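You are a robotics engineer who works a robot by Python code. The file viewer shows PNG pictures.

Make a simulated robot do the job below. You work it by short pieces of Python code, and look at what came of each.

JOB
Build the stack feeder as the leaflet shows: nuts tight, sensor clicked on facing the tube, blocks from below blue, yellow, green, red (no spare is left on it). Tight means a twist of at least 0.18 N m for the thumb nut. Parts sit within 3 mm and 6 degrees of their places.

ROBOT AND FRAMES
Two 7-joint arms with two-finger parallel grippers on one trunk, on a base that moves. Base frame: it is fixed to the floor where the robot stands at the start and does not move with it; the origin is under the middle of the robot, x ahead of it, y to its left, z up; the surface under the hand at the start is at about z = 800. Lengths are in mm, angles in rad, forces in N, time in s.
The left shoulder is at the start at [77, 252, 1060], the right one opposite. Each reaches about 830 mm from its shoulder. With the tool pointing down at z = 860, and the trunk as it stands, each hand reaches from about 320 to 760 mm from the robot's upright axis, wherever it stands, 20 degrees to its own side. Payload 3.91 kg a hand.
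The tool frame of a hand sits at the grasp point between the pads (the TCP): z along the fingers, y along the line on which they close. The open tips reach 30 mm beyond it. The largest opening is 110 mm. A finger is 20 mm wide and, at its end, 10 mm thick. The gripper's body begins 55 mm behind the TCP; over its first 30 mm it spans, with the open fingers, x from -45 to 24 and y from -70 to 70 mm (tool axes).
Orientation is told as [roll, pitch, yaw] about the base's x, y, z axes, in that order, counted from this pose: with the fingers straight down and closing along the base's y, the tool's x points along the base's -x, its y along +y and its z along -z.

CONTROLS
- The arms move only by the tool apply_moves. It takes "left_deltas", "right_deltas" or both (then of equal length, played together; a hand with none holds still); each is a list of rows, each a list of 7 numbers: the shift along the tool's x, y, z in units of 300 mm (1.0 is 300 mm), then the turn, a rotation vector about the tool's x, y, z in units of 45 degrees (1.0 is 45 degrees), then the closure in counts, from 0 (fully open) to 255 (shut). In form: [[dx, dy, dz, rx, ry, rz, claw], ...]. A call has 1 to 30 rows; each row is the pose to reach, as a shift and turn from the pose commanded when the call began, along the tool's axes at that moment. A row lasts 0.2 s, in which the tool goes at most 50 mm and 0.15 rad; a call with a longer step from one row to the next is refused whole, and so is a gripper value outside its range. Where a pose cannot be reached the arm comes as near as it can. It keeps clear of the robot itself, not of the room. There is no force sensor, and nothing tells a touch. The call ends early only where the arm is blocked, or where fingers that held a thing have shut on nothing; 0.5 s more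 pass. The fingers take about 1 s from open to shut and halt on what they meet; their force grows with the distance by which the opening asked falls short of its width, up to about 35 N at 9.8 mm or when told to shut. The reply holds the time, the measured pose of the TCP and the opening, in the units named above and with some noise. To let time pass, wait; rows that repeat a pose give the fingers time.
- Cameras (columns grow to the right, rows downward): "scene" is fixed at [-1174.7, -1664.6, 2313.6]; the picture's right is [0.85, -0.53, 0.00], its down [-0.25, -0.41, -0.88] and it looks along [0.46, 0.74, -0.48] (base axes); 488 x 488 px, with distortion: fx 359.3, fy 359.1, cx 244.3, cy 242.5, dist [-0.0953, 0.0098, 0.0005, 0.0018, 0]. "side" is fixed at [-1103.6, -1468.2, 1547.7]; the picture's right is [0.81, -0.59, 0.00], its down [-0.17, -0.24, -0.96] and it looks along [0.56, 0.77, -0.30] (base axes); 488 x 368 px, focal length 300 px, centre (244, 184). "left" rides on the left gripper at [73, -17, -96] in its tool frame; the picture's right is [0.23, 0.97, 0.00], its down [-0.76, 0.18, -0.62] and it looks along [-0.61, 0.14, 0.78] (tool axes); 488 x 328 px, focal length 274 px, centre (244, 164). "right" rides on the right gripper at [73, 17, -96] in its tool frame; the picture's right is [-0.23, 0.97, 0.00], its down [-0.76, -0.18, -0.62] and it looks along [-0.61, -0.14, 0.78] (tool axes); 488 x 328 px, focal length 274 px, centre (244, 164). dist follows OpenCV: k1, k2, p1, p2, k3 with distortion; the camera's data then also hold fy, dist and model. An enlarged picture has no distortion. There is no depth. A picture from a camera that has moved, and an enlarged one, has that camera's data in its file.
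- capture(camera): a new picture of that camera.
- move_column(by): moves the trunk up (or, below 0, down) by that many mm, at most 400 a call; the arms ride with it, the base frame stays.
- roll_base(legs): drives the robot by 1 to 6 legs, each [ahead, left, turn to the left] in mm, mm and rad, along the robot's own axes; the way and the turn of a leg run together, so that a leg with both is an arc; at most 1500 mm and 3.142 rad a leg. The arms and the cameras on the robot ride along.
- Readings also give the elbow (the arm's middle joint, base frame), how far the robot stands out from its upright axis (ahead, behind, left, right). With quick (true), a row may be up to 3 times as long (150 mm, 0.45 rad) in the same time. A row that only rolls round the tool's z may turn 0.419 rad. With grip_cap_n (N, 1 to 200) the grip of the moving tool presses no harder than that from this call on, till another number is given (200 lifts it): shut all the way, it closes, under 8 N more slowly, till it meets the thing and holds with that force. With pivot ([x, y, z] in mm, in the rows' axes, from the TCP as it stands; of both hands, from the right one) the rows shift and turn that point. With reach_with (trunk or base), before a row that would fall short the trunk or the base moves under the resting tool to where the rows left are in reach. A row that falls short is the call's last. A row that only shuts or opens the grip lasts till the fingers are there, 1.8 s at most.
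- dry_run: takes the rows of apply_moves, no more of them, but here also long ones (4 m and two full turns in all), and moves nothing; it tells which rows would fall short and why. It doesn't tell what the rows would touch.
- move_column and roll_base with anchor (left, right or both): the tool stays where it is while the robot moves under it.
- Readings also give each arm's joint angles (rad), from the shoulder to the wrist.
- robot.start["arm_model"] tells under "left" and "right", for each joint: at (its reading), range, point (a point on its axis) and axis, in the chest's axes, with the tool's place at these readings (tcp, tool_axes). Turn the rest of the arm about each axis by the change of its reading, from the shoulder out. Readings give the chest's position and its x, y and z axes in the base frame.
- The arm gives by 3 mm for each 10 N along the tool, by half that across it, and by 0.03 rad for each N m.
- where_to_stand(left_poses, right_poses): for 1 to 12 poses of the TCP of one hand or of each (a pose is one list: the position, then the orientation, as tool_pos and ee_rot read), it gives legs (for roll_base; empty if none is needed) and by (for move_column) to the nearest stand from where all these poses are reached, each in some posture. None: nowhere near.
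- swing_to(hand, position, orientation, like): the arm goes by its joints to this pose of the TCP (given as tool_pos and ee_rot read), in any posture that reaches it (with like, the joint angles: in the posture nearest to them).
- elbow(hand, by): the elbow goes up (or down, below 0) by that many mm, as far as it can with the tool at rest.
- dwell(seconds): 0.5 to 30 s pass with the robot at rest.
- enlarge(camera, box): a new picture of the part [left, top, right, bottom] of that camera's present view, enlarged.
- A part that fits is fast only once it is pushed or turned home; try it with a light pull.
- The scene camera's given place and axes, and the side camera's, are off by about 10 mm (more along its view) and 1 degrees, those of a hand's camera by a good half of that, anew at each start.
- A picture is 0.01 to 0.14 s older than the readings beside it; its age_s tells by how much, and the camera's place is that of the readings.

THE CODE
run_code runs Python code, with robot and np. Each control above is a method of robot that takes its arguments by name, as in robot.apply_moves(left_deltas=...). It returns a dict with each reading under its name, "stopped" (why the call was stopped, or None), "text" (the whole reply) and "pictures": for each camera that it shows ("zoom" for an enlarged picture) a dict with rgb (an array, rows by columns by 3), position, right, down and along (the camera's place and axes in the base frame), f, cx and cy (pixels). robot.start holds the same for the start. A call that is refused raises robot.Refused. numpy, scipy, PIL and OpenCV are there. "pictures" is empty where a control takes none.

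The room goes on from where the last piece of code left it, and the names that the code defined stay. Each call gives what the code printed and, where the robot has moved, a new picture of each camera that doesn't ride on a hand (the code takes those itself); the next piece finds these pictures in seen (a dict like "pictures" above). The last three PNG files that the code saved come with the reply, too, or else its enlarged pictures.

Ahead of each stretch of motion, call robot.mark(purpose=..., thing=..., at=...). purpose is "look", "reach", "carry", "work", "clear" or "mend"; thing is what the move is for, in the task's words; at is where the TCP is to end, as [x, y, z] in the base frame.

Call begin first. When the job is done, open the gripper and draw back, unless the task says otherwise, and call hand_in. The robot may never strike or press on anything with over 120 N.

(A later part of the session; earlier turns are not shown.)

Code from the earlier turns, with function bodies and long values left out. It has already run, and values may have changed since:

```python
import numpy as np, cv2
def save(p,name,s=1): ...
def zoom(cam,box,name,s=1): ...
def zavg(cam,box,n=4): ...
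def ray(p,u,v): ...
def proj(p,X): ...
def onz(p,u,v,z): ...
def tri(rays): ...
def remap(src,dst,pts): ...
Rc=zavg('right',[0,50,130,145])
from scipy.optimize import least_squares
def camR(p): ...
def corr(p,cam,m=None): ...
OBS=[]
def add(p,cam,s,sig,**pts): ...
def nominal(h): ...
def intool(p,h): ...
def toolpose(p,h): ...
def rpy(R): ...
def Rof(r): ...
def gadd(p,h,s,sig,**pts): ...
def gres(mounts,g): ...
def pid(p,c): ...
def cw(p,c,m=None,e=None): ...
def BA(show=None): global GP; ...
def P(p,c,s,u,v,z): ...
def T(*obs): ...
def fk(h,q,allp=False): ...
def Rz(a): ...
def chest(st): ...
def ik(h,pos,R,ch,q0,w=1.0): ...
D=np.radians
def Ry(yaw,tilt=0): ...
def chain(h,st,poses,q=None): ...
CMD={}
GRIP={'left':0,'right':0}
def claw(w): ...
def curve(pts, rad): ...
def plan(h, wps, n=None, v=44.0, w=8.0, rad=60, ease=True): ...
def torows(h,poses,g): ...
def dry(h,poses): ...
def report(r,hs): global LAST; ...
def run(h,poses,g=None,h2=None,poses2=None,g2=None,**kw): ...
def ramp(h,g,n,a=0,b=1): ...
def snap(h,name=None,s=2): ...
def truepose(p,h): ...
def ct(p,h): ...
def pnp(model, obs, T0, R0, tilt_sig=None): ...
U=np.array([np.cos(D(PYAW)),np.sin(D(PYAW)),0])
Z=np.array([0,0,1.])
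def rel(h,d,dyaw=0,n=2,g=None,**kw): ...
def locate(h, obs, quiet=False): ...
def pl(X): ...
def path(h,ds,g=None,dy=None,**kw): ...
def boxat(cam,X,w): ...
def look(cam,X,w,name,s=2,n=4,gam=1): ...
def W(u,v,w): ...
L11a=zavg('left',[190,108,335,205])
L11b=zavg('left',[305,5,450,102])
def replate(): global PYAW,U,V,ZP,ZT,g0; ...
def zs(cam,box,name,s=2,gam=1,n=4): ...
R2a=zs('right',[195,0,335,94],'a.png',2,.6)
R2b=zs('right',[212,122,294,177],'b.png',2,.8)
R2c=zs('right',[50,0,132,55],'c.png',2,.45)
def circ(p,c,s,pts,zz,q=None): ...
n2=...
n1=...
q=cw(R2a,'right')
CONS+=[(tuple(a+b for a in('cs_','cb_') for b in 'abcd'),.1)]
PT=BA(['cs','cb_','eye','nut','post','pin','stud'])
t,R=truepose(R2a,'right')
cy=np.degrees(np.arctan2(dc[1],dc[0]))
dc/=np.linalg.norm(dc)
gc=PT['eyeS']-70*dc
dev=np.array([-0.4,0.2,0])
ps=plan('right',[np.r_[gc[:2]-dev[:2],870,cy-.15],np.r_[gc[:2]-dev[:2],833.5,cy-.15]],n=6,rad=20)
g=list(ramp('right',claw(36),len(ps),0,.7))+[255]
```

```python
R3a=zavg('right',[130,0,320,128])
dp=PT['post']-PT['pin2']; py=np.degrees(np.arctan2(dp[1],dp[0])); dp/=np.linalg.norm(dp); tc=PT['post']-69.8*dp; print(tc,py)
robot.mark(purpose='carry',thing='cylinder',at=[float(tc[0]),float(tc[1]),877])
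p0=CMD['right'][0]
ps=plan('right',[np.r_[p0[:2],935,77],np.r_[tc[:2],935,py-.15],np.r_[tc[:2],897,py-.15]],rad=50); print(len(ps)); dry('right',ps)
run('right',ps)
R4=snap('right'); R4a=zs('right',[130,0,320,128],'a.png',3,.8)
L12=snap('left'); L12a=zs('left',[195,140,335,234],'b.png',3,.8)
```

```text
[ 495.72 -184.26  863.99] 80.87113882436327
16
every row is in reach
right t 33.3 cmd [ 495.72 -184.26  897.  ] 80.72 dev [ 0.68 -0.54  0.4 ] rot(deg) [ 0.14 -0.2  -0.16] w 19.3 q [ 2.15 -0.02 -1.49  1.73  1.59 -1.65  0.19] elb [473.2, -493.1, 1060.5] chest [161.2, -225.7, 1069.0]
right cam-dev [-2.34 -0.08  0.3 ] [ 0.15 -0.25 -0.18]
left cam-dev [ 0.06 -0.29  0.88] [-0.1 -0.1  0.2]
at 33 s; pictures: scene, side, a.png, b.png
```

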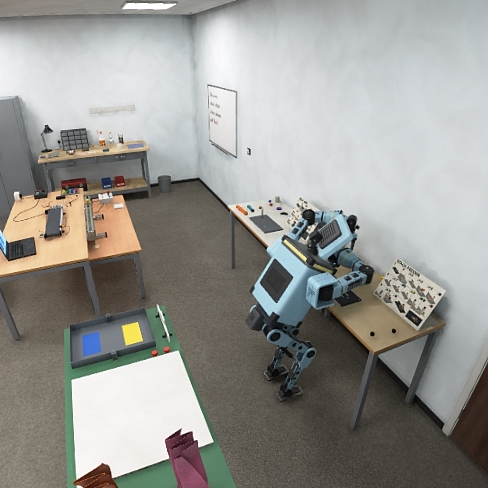

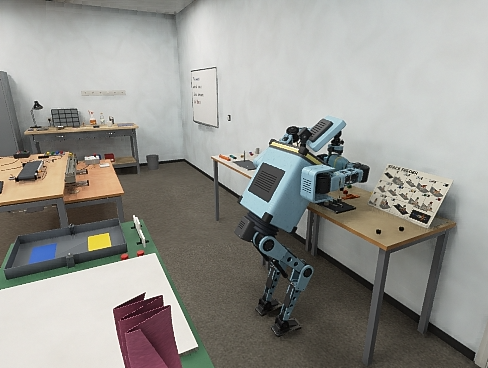

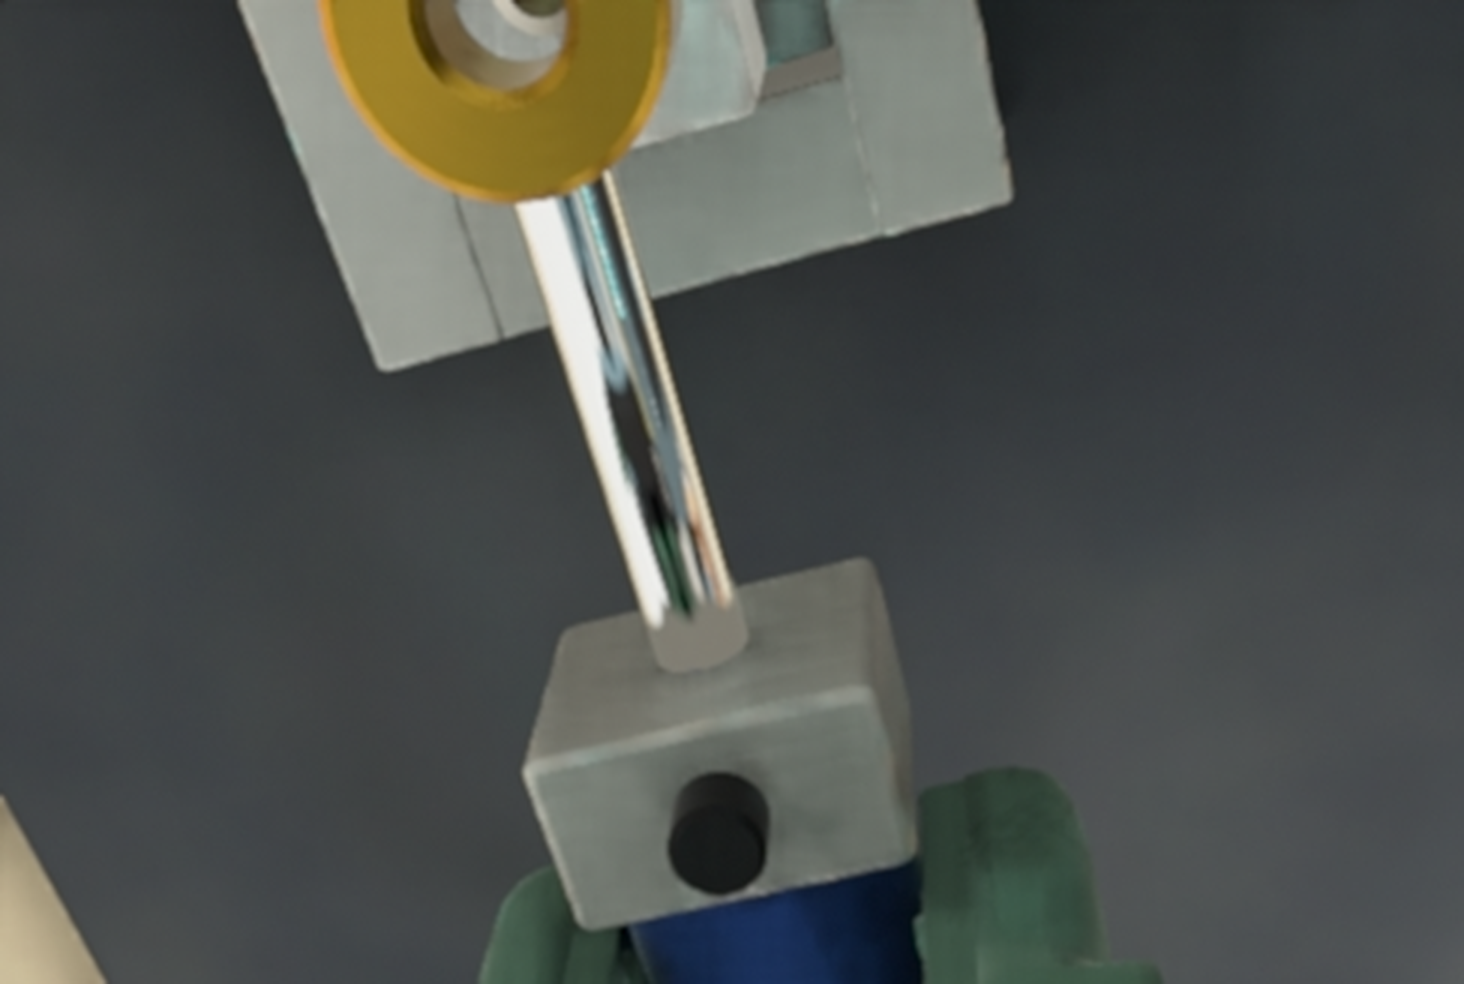

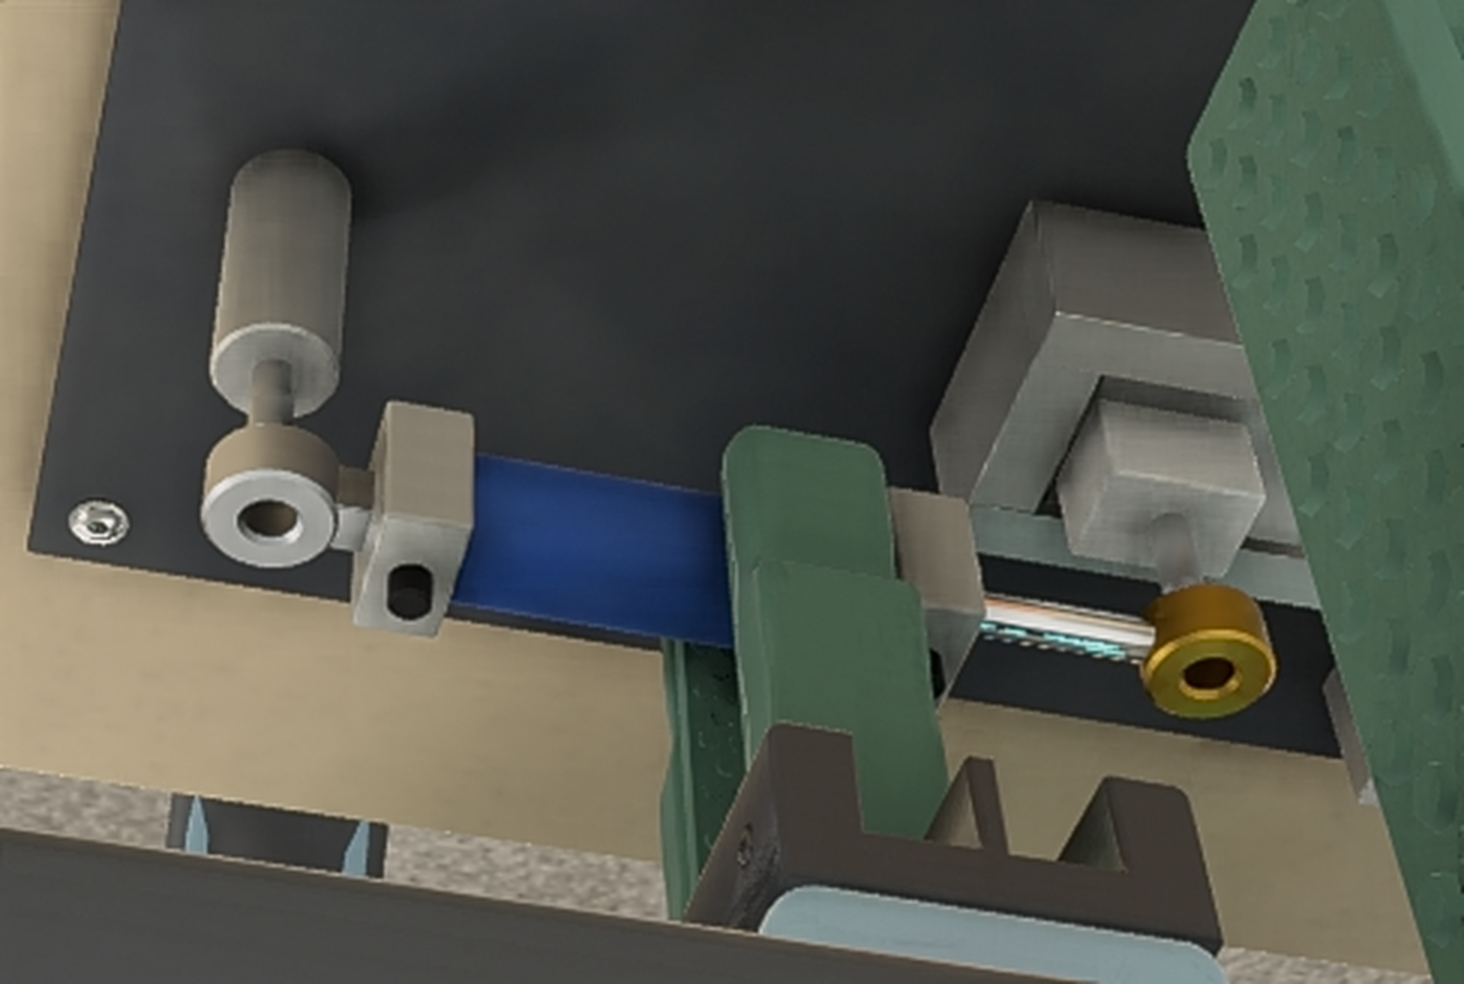

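```python
def same(p,pref,h):
    # the hand has not moved since pref: use its refined pose
    q=cw(pref,h); o=dict(p)
    for k in('position','right','down','along'): o[k]=q[k]
    return o
ql=same(L12a,L11a,'left')
for k,uv in (('gF',(1056,311)),('giF',(1101,375)),('giN',(1035,513)),('sA',(99,523)),('postS',(276,370))): print(k,proj(ql,PT[k])*3-uv)
t,R=locate('right',[(R4a,3,'gF',380,375),(R4a,3,'gN',1014,200),(R4a,3,'giN',841,75)])
qr=cw(R4a,'right')
eb=circ(R4a,'right',3,[(322,10),(335,70),(365,125),(410,170),(470,199),(520,202),(620,160),(655,100),(673,30)],877.5)
CY={k:Rz(-D(cy))@(PT[k]-PT['eyeS']) for k in PT if k[:3] in('cs_','cb_','eye')}
ob=[(qr,1,'eyeB',*proj(qr,eb)),(qr,3,'cb_a',870,690),(qr,3,'cb_b',917,858),(qr,3,'cb_c',585,931),(qr,3,'cb_d',524,768),(ql,3,'eyeS',268,519),(ql,3,'eyeB',1208,672),(ql,3,'cs_c',380,512),(ql,3,'cs_d',470,527),(ql,3,'cs_b',353,625),(ql,3,'cs_a',437,637)]
Tc,Rcy=pnp(CY,ob,PT['post']+14*Z,Rz(D(81)),.01)
for k,m in (('eyeS','post'),('eyeB','pin2')): print(k,pl(Tc+Rcy@CY[k])-pl(PT[m]))
X,e=tri([ray(qr,*proj(qr,eb)),ray(ql,1208/3,672/3)]); print(pl(X)-pl(PT['pin2']),e, pl(onz(ql,268/3,519/3,X[2]))-pl(PT['post']))
print('pin2 in right',proj(qr,PT['pin2'])*3)
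print(np.abs(R3a['rgb']-R4a['rgb'])[230:310,170:310].mean()); save(R3a,'a.png',2)
```

```text
gF [-0.79  6.48]
giF [-2.37  4.64]
giN [-2.16  3.86]
sA [-4.61  2.04]
postS [-3.52  4.53]
located [ 495.89 -185.01  896.73] [-0.24 -0.19 80.52] dev [ 0.17 -0.75 -0.27] e [ 2.51 -0.67 -0.58] res 1.68
circle [ 486.05 -246.26    8.97] res 0.12
pnp [ 506.66 -116.44  878.07] [ 0.11 -0.07 80.98] res 1.33 sd [0.19 0.05 0.2 ]
eyeS [ 1.11  0.03 14.05]
eyeB [ 0.33  0.3  13.93]
[ 0.54  0.44 13.7 ] [0.34758016058570673, 0.34758016058581104] [ 1.17 -0.52 13.64]
pin2 in right [536.07 -24.03]
28.548266369047617
at 33 s; pictures: a.png
```

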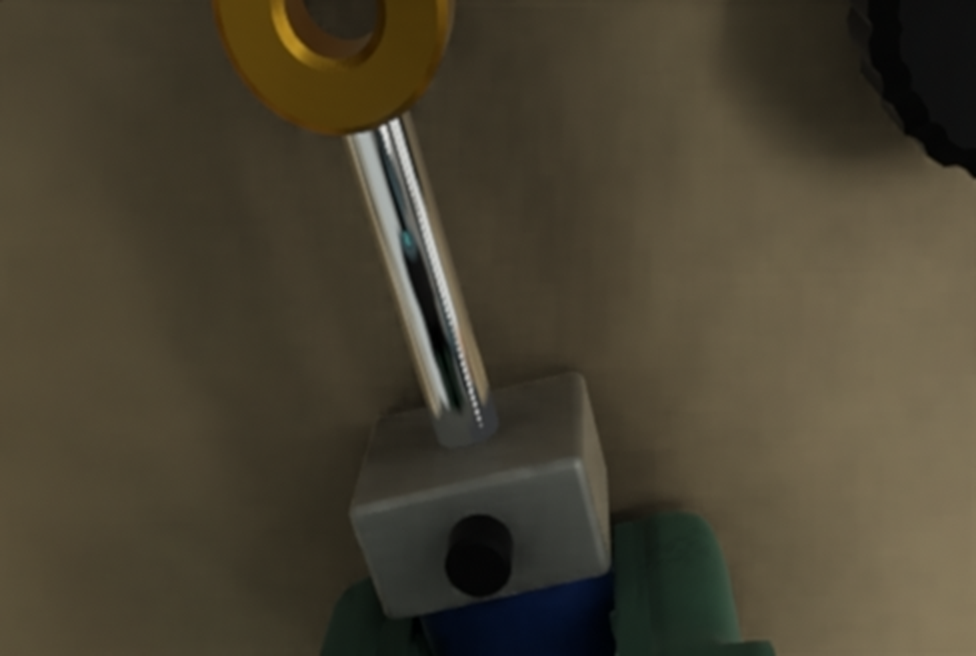

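```python
locate('left',[(L12a,3,k,*uv) for k,uv in (('gF',(1056,311)),('giF',(1101,375)),('giN',(1035,513)),('sA',(99,523)),('postS',(276,370)),('gF0',(1031,199)))])
ql=cw(L12a,'left'); ob=[(ql if o[0] is not qr else qr,)+tuple(o[1:]) for o in ob]
Tc,Rcy=pnp(CY,ob,PT['post']+14*Z,Rz(D(81)),.01)
for k,m in (('eyeS','post'),('eyeB','pin2')): print(k,pl(Tc+Rcy@CY[k])-pl(PT[m]))
print(pl(PT['postS'])-pl(PT['post']))
```

```text
located [ 695.2  -134.57 1051.02] [  0.05   0.11 171.48] dev [0.2  0.43 1.02] e [0.14 0.72 0.14] res 0.7
pnp [ 506.21 -116.39  878.7 ] [ 0.45 -0.27 81.17] res 1.29 sd [0.19 0.05 0.2 ]
eyeS [ 1.13 -0.41 14.68]
eyeB [ 0.35  0.29 14.1 ]
[ -0.07  -0.29 -14.31]
at 33 s; pictures: none, as the robot has not moved
```

```python
c=-0.8*U
path('right',[c-z_*Z for z_ in (1.5,4.5,7.5,11,15,18,19.5)],dy=-0.22)
R5a=zs('right',[130,0,320,128],'a.png',2,.8); snap('right')
L13a=zs('left',[195,140,335,234],'b.png',3,.8)
```

```text
right t 35.0 cmd [ 495.84 -183.47  877.5 ] 80.5 dev [-0.54 -0.73  1.1 ] rot(deg) [ 0.04 -0.12  0.11] w 19.3 q [ 2.11 -0.02 -1.51  1.73  1.55 -1.63  0.19] elb [472.2, -490.9, 1048.5] chest [161.1, -225.4, 1068.9]
right cam-dev [-0.49  0.97  0.39] [ 0.04 -0.09  0.09]
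at 35 s; pictures: scene, side, a.png, b.png
```

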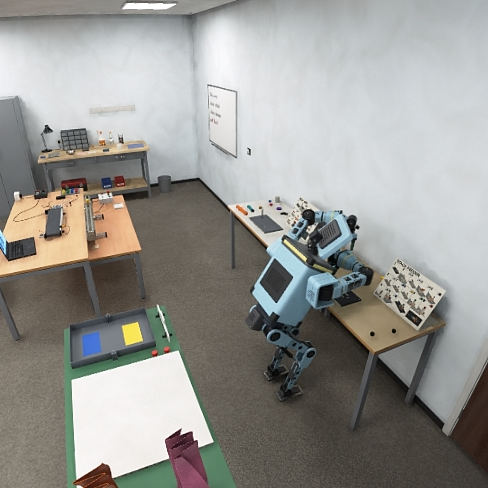

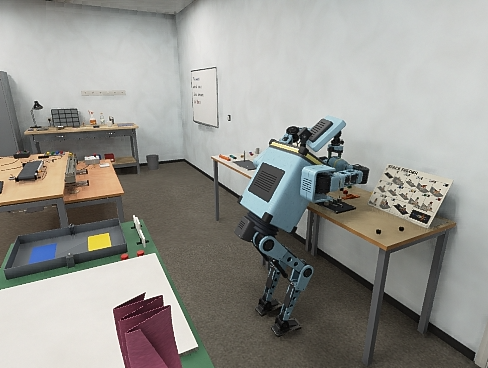

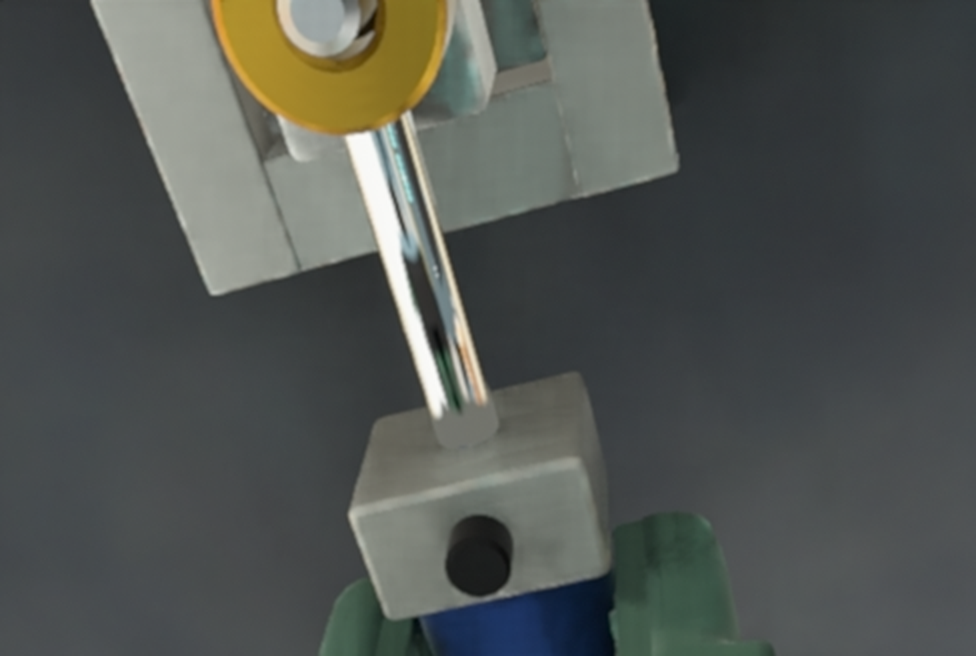

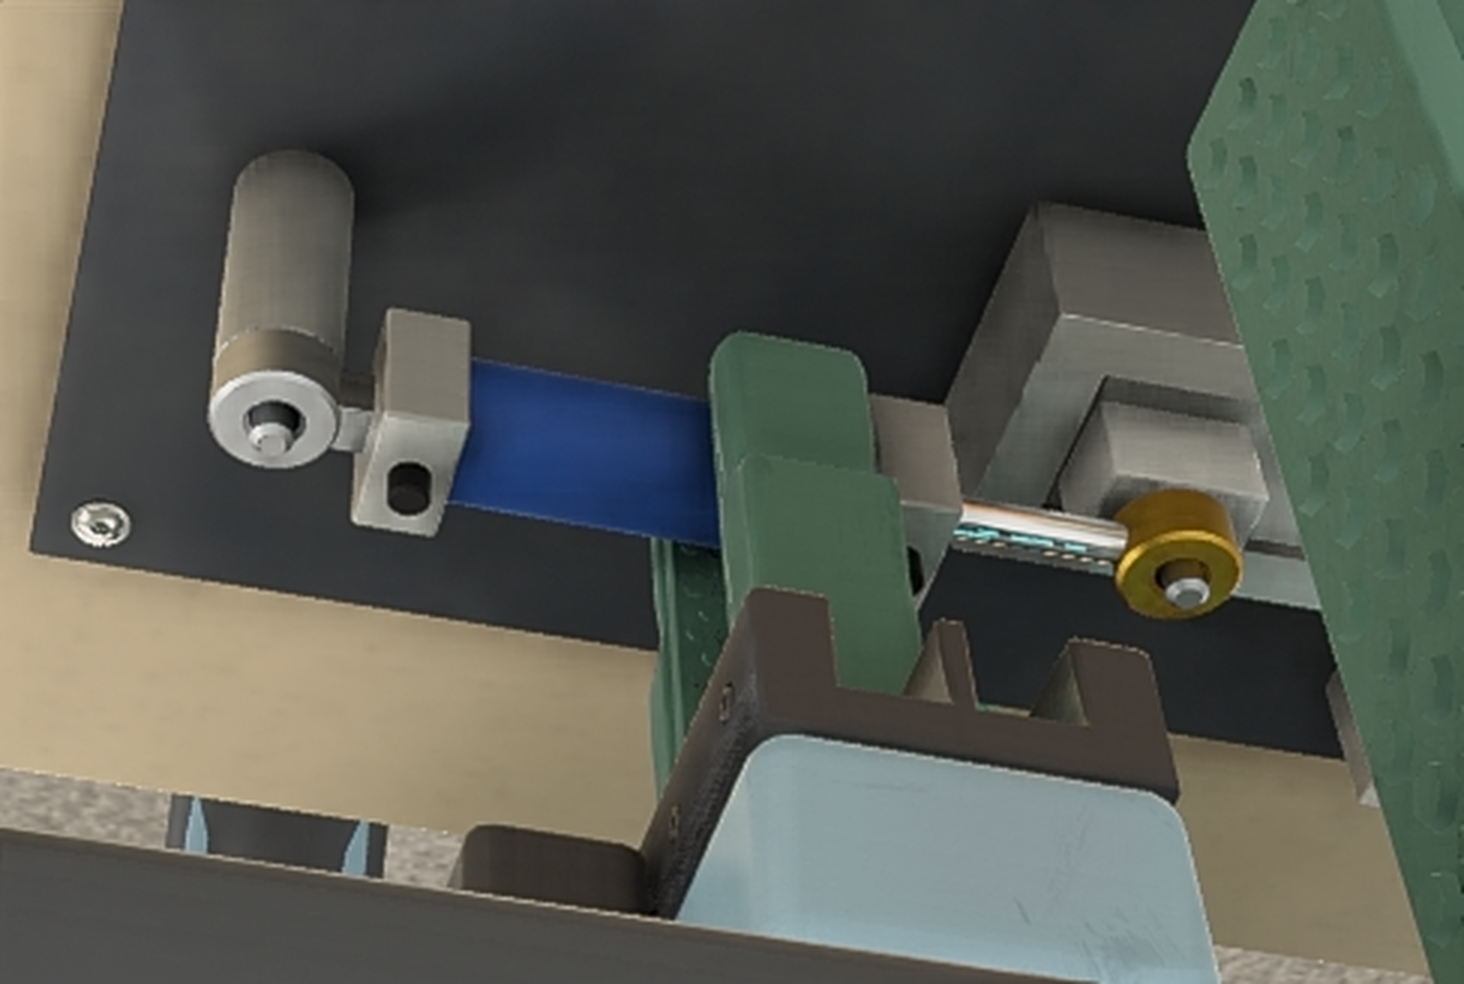

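```python
robot.mark(purpose='clear',thing='cylinder',at=[445,-520,1070])
path('right',[0*Z],claw(36))
bc=(PT['bhN']+PT['bhF'])/2; d=PT['bhN']-PT['bhF']; by=np.degrees(np.arctan2(d[1],d[0])); print(bc,by,np.linalg.norm(d))
p0=CMD['right'][0]
pr=plan('right',[np.r_[p0[:2],960,81],[445,-520,1070,92]],rad=45)
robot.mark(purpose='reach',thing='bridge',at=[float(bc[0]),float(bc[1]),836])
pl_=plan('left',[np.r_[bc[:2],950,by],np.r_[bc[:2],885,by]],rad=70,n=len(pr))
print(robot.dry_run(left_deltas=torows('left',pl_,GRIP['left']),right_deltas=torows('right',pr,GRIP['right']))['text'])
run('right',pr,ramp('right',claw(80),len(pr),.2,.7),'left',pl_,ramp('left',claw(66),len(pl_)))
R6=snap('right','a.png'); L14=snap('left','b.png',3)
```

```text
right t 35.6 cmd [ 495.84 -183.47  877.5 ] 80.5 dev [0.16 0.47 0.  ] rot(deg) [-0.08 -0.1   0.11] w 36.2 q [ 2.11 -0.02 -1.52  1.72  1.55 -1.63  0.19] elb [472.1, -490.7, 1050.1] chest [161.2, -225.4, 1068.9]
[ 694.59 -304.36  805.82] 164.21449100380173 111.84739979387133
every row is in reach
right t 38.4 cmd [ 445. -520. 1070.] 92.0 dev [-1.4 -4.2 -0.6] rot(deg) [0.23 0.01 0.13] w 79.5 q [ 2.53  0.98 -1.34  2.11  2.07 -1.91 -0.52] elb [290.4, -762.9, 1138.8] chest [162.2, -226.1, 1068.1]
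left t 38.4 cmd [ 694.59 -304.36  885.  ] 164.21 dev [ 2.11 -0.44  0.4 ] rot(deg) [0.   0.   0.17] w 66.8 q [ 2.39  0.03 -1.98  1.07 -1.15  1.36  0.83] elb [534.5, -46.2, 1129.1] chest [162.2, -226.1, 1068.1]
right cam-dev [-1.61 -3.01 -0.93] [ 0.2  -0.05  0.03]
left cam-dev [1.46 0.04 0.75] [-0.02  0.04  0.14]
at 38 s; pictures: scene, side, a.png, b.png
```

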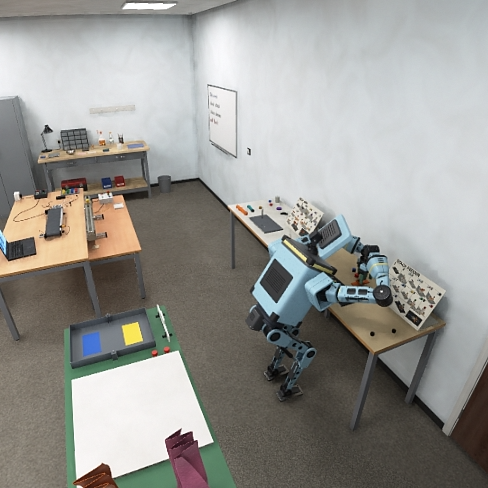

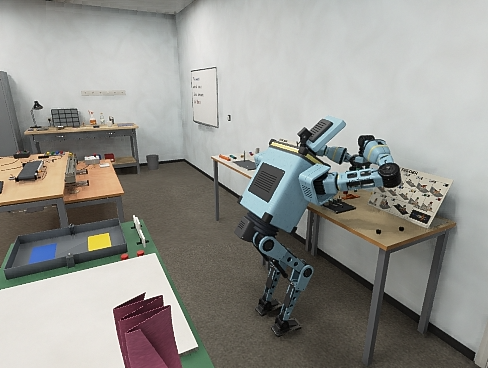

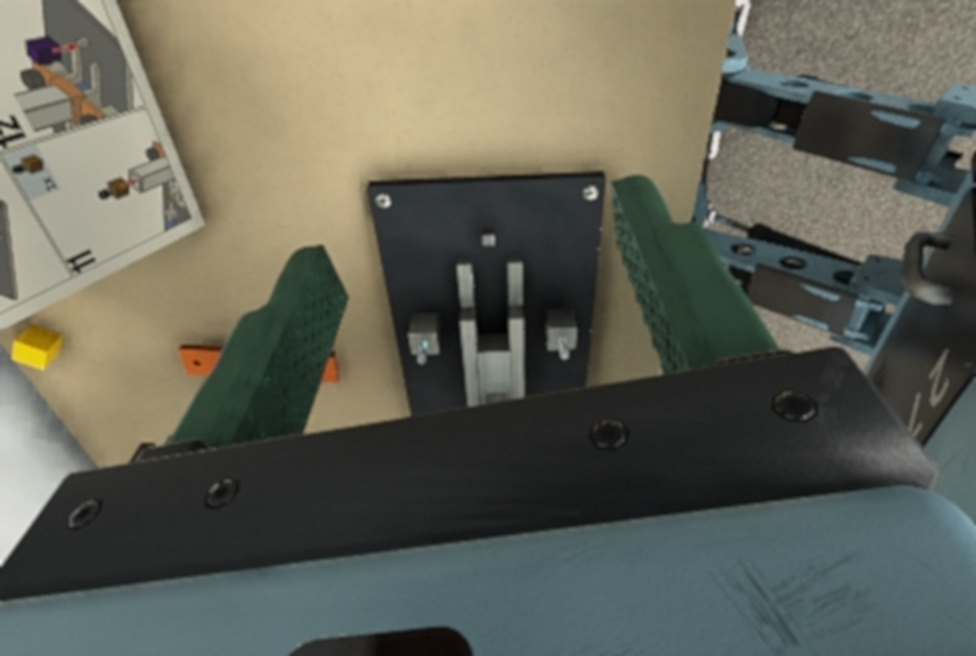

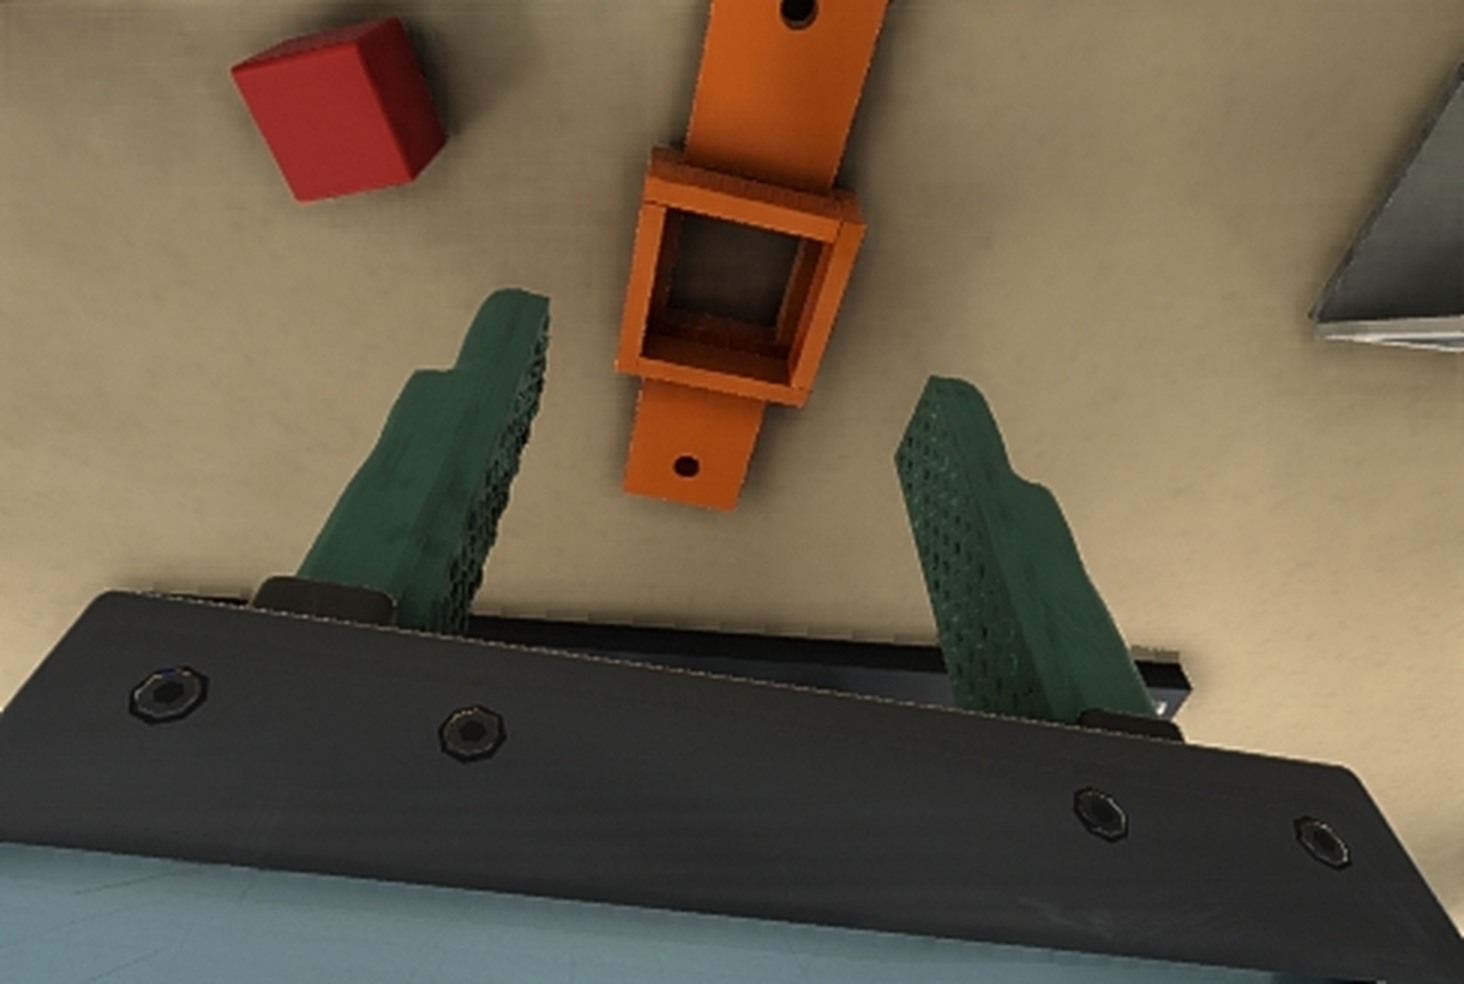

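```python
L14a=zs('left',[60,0,170,74],'c.png',2,.8)
R6a=zs('right',[178,84,322,188],'b.png',3,.8)
t,R=locate('left',[(L14,3,'bhN',686,466),(L14,3,'bhF',798,9),(L14,3,'bs_c',646,175),(L14,3,'bs_d',866,224),(L14,3,'bs_a',803,407),(L14,3,'bs_b',615,371)])
dev=(t-CMD['left'][0])*0.6; dev[2]=0
ps=plan('left',[np.r_[bc[:2]-dev[:2],835.5,by-.15]],n=4)
run('left',np.r_[ps,ps[-1:]],[claw(62)]*len(ps)+[255],grip_cap_n=25)
L15=snap('left','a.png',2)
L15a=zavg('left',[130,0,400,182])
```

```text
located [ 697.34 -304.87  885.42] [  0.04  -0.01 164.35] dev [ 2.74 -0.51  0.42] e [ 1.28 -0.55 -0.33] res 1.14
left t 40.9 cmd [ 692.95 -304.05  835.5 ] 164.06 dev [ 1.25  0.05 -1.1 ] rot(deg) [ 0.06 -0.02 -0.14] w 45.4 q [ 2.32  0.02 -2.01  1.09 -1.2   1.28  0.84] elb [539.8, -51.4, 1104.9] chest [162.2, -226.2, 1068.1]
left cam-dev [0.82 0.16 1.45] [-0.02  0.04 -0.03]
at 41 s; pictures: scene, side, c.png, b.png, a.png
```

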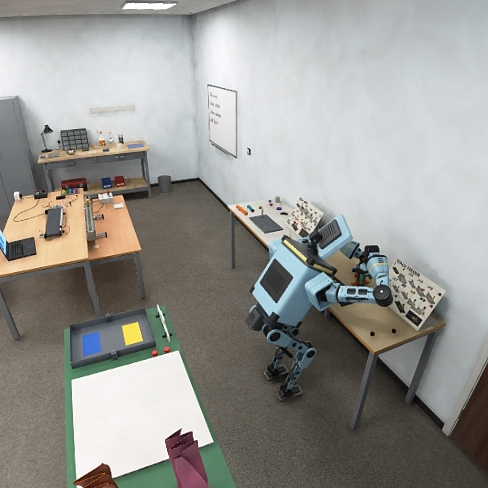

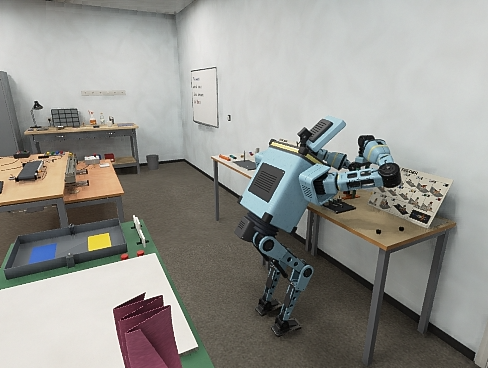

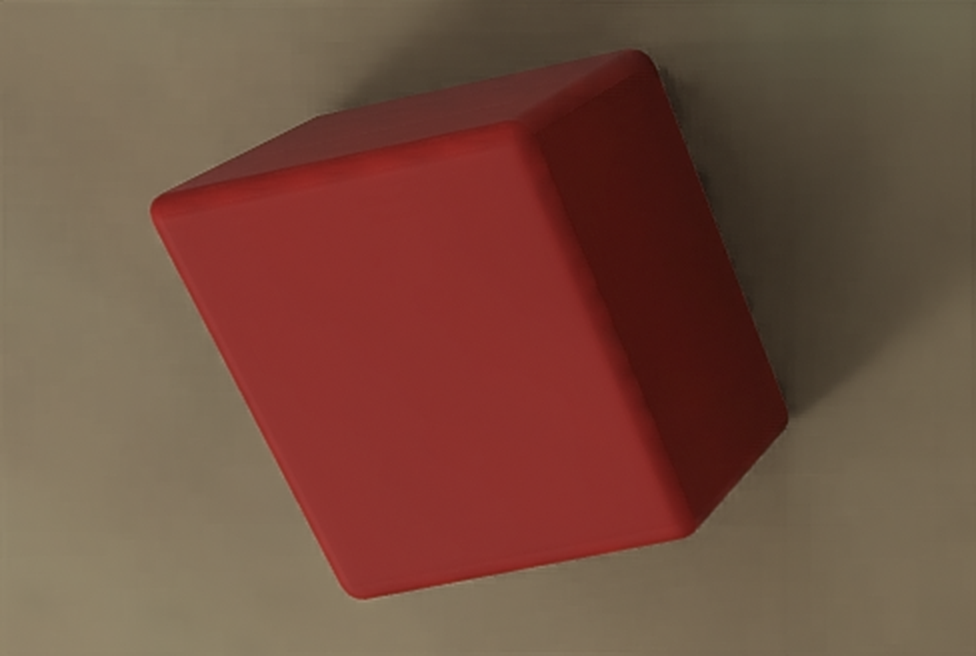

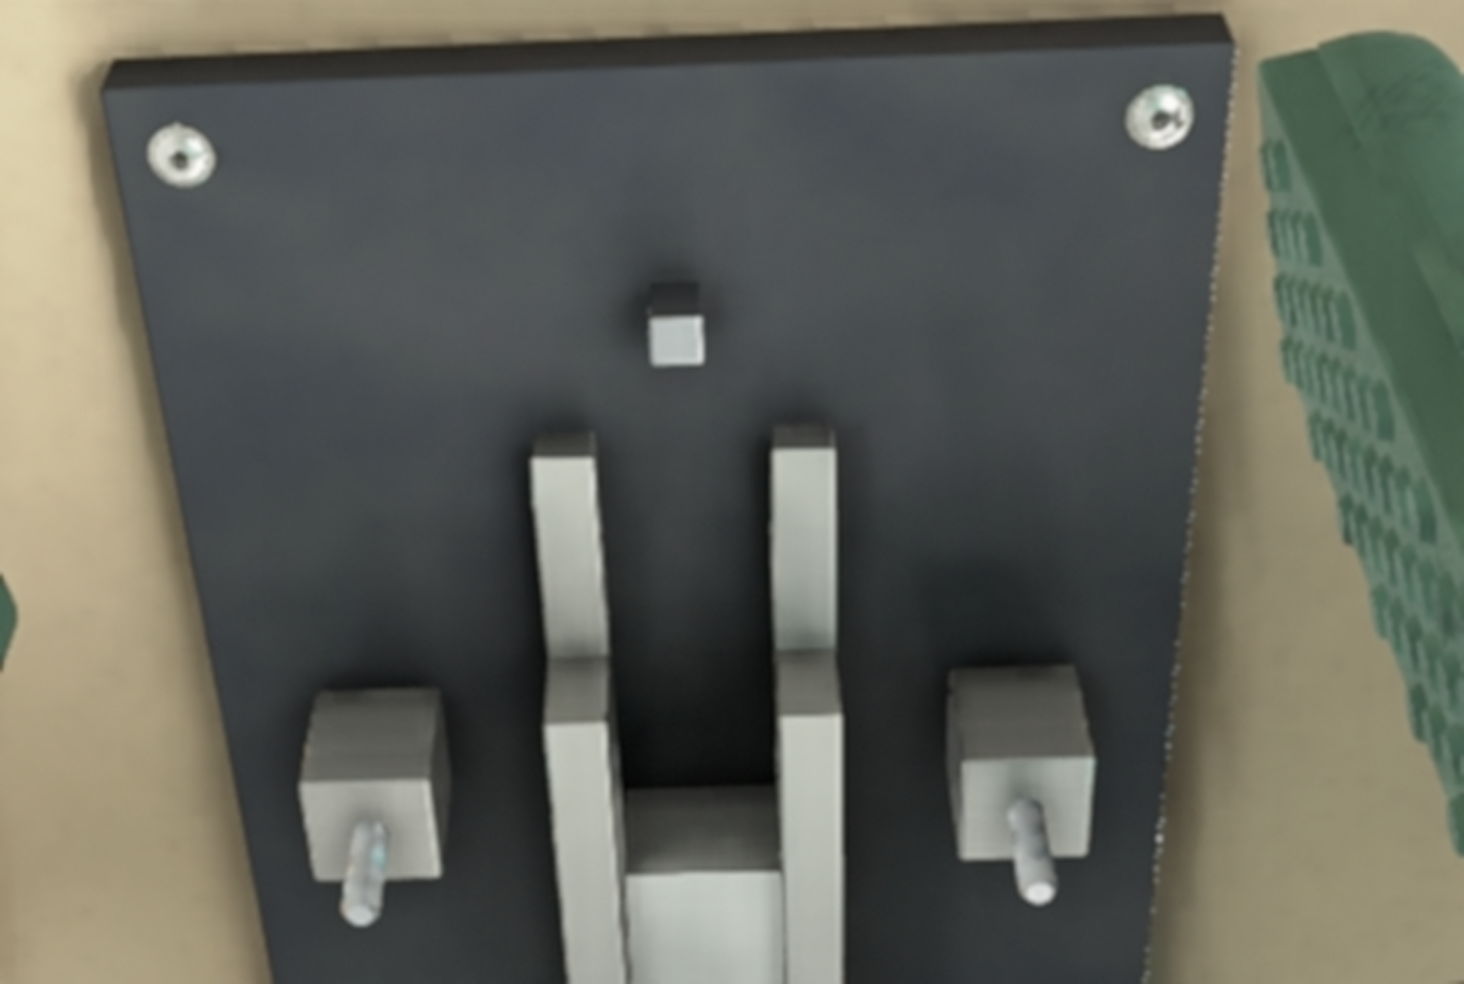

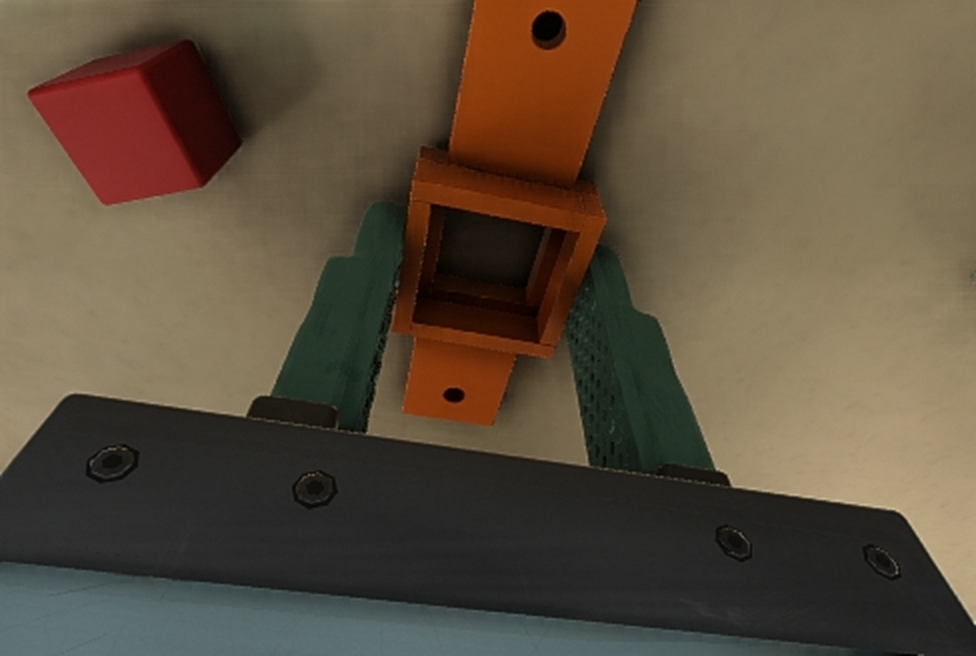

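```python
add(R6a,'right',3,.5,sD=(181,158),sC=(1161,119),cD=(103,93),cC=(1234,44),peg=(677,340),lFo=(531,459),lFi=(594,457),lNi=(772,449),lNo=(835,447),rFo=(546,724),rFi=(607,722),rNi=(779,715),rNo=(841,713),kF_c=(301,783),kF_d=(429,778),kF_a=(442,876),kF_b=(317,882),kN_c=(962,760),kN_d=(1095,756),kN_a=(1087,854),kN_b=(960,859),studF=(359,913),studN=(1039,891))
add(L14,'left',3,.5,bhN=(686,466),bhF=(798,9),bs_c=(646,175),bs_d=(866,224),bs_a=(803,407),bs_b=(615,371))
PT=BA(['stud','k','peg','bh','bs','bi','post']); replate()
sc=(PT['studN']+PT['studF'])/2; print(sc,np.linalg.norm(PT['studN']-PT['studF']))
bc=(PT['bhN']+PT['bhF'])/2; d=PT['bhF']-PT['bhN']; a=np.arctan2(d[1],d[0]); BR={k:Rz(-a)@(PT[k]-bc) for k in PT if k[:2] in('bh','bs','bi')}
t,R=locate('left',[(L15,2,'bhN',454,395),(L15,2,'bhF',549,30),(L15,2,'bs_c',413,177),(L15,2,'bs_d',608,217),(L15,2,'bs_a',552,360),(L15,2,'bs_b',392,333)])
robot.mark(purpose='carry',thing='bridge',at=[float(sc[0]),float(sc[1]),873])
p0=CMD['left'][0]
ps=plan('left',[np.r_[p0[:2],920,165],np.r_[sc[:2],920,171.1],np.r_[sc[:2],899,171.1]],rad=50,v=38); print(len(ps))
run('left',ps)
L16=snap('left'); L16a=zs('left',[130,0,400,182],'a.png',3,.7)
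R7a=zs('right',[186,135,306,216],'b.png',3,.7)
```

```text
outlier scene nut2 [ 0.85 -2.68]
  outlier left bi_a [0.55 2.62]
left [-0.01 -2.18 -4.57] [-0.72 -0.21  0.23]
right [ 5.17  3.53 -9.27] [-0.03 -0.09  0.19]
side [-2.16  5.74  0.26] [-0.48  0.22  0.16]
scene [-2.51  3.27 -7.33] [ 0.17  0.4  -0.05]
GP [  9.66  55.34  30.04  23.01  25.08  45.73 -63.03   9.54  69.34   1.52]
left [ 359.4  -12.  1224.4] [-0.09 -0.85 -0.55] [0.25 1.47 0.66]
left [ 454.9 -284.2 1223.2] [-0.91  0.44  0.15] [ 0.06 -0.38 -0.96]
left [ 481.1 -170.5  998.9] [ 0.17  0.6  -0.93] [-0.13  0.55 -0.75]
left [ 481.9 -173.5  964.1] [-0.72  0.03  0.03] [-0.34  0.24  0.32]
left [759.1 -61.1 997.2] [-0.12  0.34  0.36] [-0.04  0.01 -0.13]
left [ 771.  -307.6  981.7] [ 0.85 -0.41 -0.35] [-0.13 -0.14 -0.04]
left [ 771.  -127.7 1145.9] [-0.74 -0.45 -0.52] [-1.11  0.42  0.76]
right [ 339.  -391.4 1159.3] [0.73 0.86 0.29] [ 1.33 -0.37 -1.07]
right [ 360.9 -769.3 1010.9] [ 0.85  0.15 -0.05] [ 0.48  0.05 -0.7 ]
right [ 377.4 -653.8 1158.6] [ 0.05 -0.35  0.69] [-0.16 -0.13  0.26]
right [ 428.9 -596.9 1164.8] [ 0.01 -0.34  0.95] [ 0.2  -0.01  0.12]
bhF [ 748.   -319.38  806.14] [0.35 0.3  0.58]
bhN [ 640.55 -289.01  806.08] [0.28 0.26 0.57]
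bi_a [ 672.61 -316.82  817.93] [0.29 0.28 0.56]
bi_b [ 681.74 -282.23  817.99] [0.31 0.28 0.57]
bi_c [ 716.47 -291.62  818.  ] [0.31 0.29 0.57]
bi_d [ 706.8  -325.95  818.05] [0.31 0.29 0.57]
bs_a [ 666.53 -319.94  818.  ] [0.29 0.28 0.56]
bs_b [ 678.36 -276.21  818.  ] [0.29 0.27 0.56]
bs_c [ 722.79 -288.55  817.84] [0.31 0.3  0.63]
bs_d [ 710.25 -332.14  818.04] [0.31 0.29 0.57]
kF_a [ 521.43 -313.48  836.38] [0.28 0.28 0.56]
kF_b [ 542.87 -316.63  836.4 ] [0.29 0.29 0.56]
kF_c [ 539.44 -338.28  836.37] [0.29 0.28 0.56]
kF_d [ 518.1  -335.04  836.36] [0.28 0.28 0.56]
kN_a [ 410.83 -296.53  836.4 ] [0.3  0.29 0.56]
kN_b [ 432.39 -299.58  836.38] [0.28 0.28 0.56]
kN_c [ 429.25 -321.3   836.38] [0.29 0.29 0.56]
kN_d [ 407.48 -317.94  836.38] [0.3  0.29 0.56]
peg [ 462.21 -401.3   821.83] [0.32 0.32 0.64]
post [ 506.68 -115.29  864.23] [0.28 0.3  0.56]
postS [ 506.4  -115.18  849.93] [0.29 0.31 0.59]
studF [ 530.52 -326.01  857.41] [0.28 0.26 0.56]
studN [ 419.91 -308.69  857.4 ] [0.29 0.28 0.55]
rms 0.5986449779983677
plate yaw -98.8391356514679 -98.89637249949912
810.6574206531806 798.6857484987448
[ 475.22 -317.35  857.41] 111.96207694401949
located [ 693.69 -303.91  835.34] [  0.03  -0.03 164.  ] dev [ 0.75  0.14 -0.16] e [-0.08 -0.02 -1.62] res 1.73
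9
left t 43.2 cmd [ 475.22 -317.35  899.  ] 171.1 dev [-0.52 -1.55  1.  ] rot(deg) [-0.13 -0.1  -0.19] w 45.4 q [ 2.65  0.05 -1.95  1.87 -1.14  1.12  1.62] elb [508.0, -33.3, 1213.1] chest [160.7, -226.2, 1069.0]
left cam-dev [-1.75 -0.41  0.43] [-0.1  -0.14 -0.16]
at 43 s; pictures: scene, side, a.png, b.png
```

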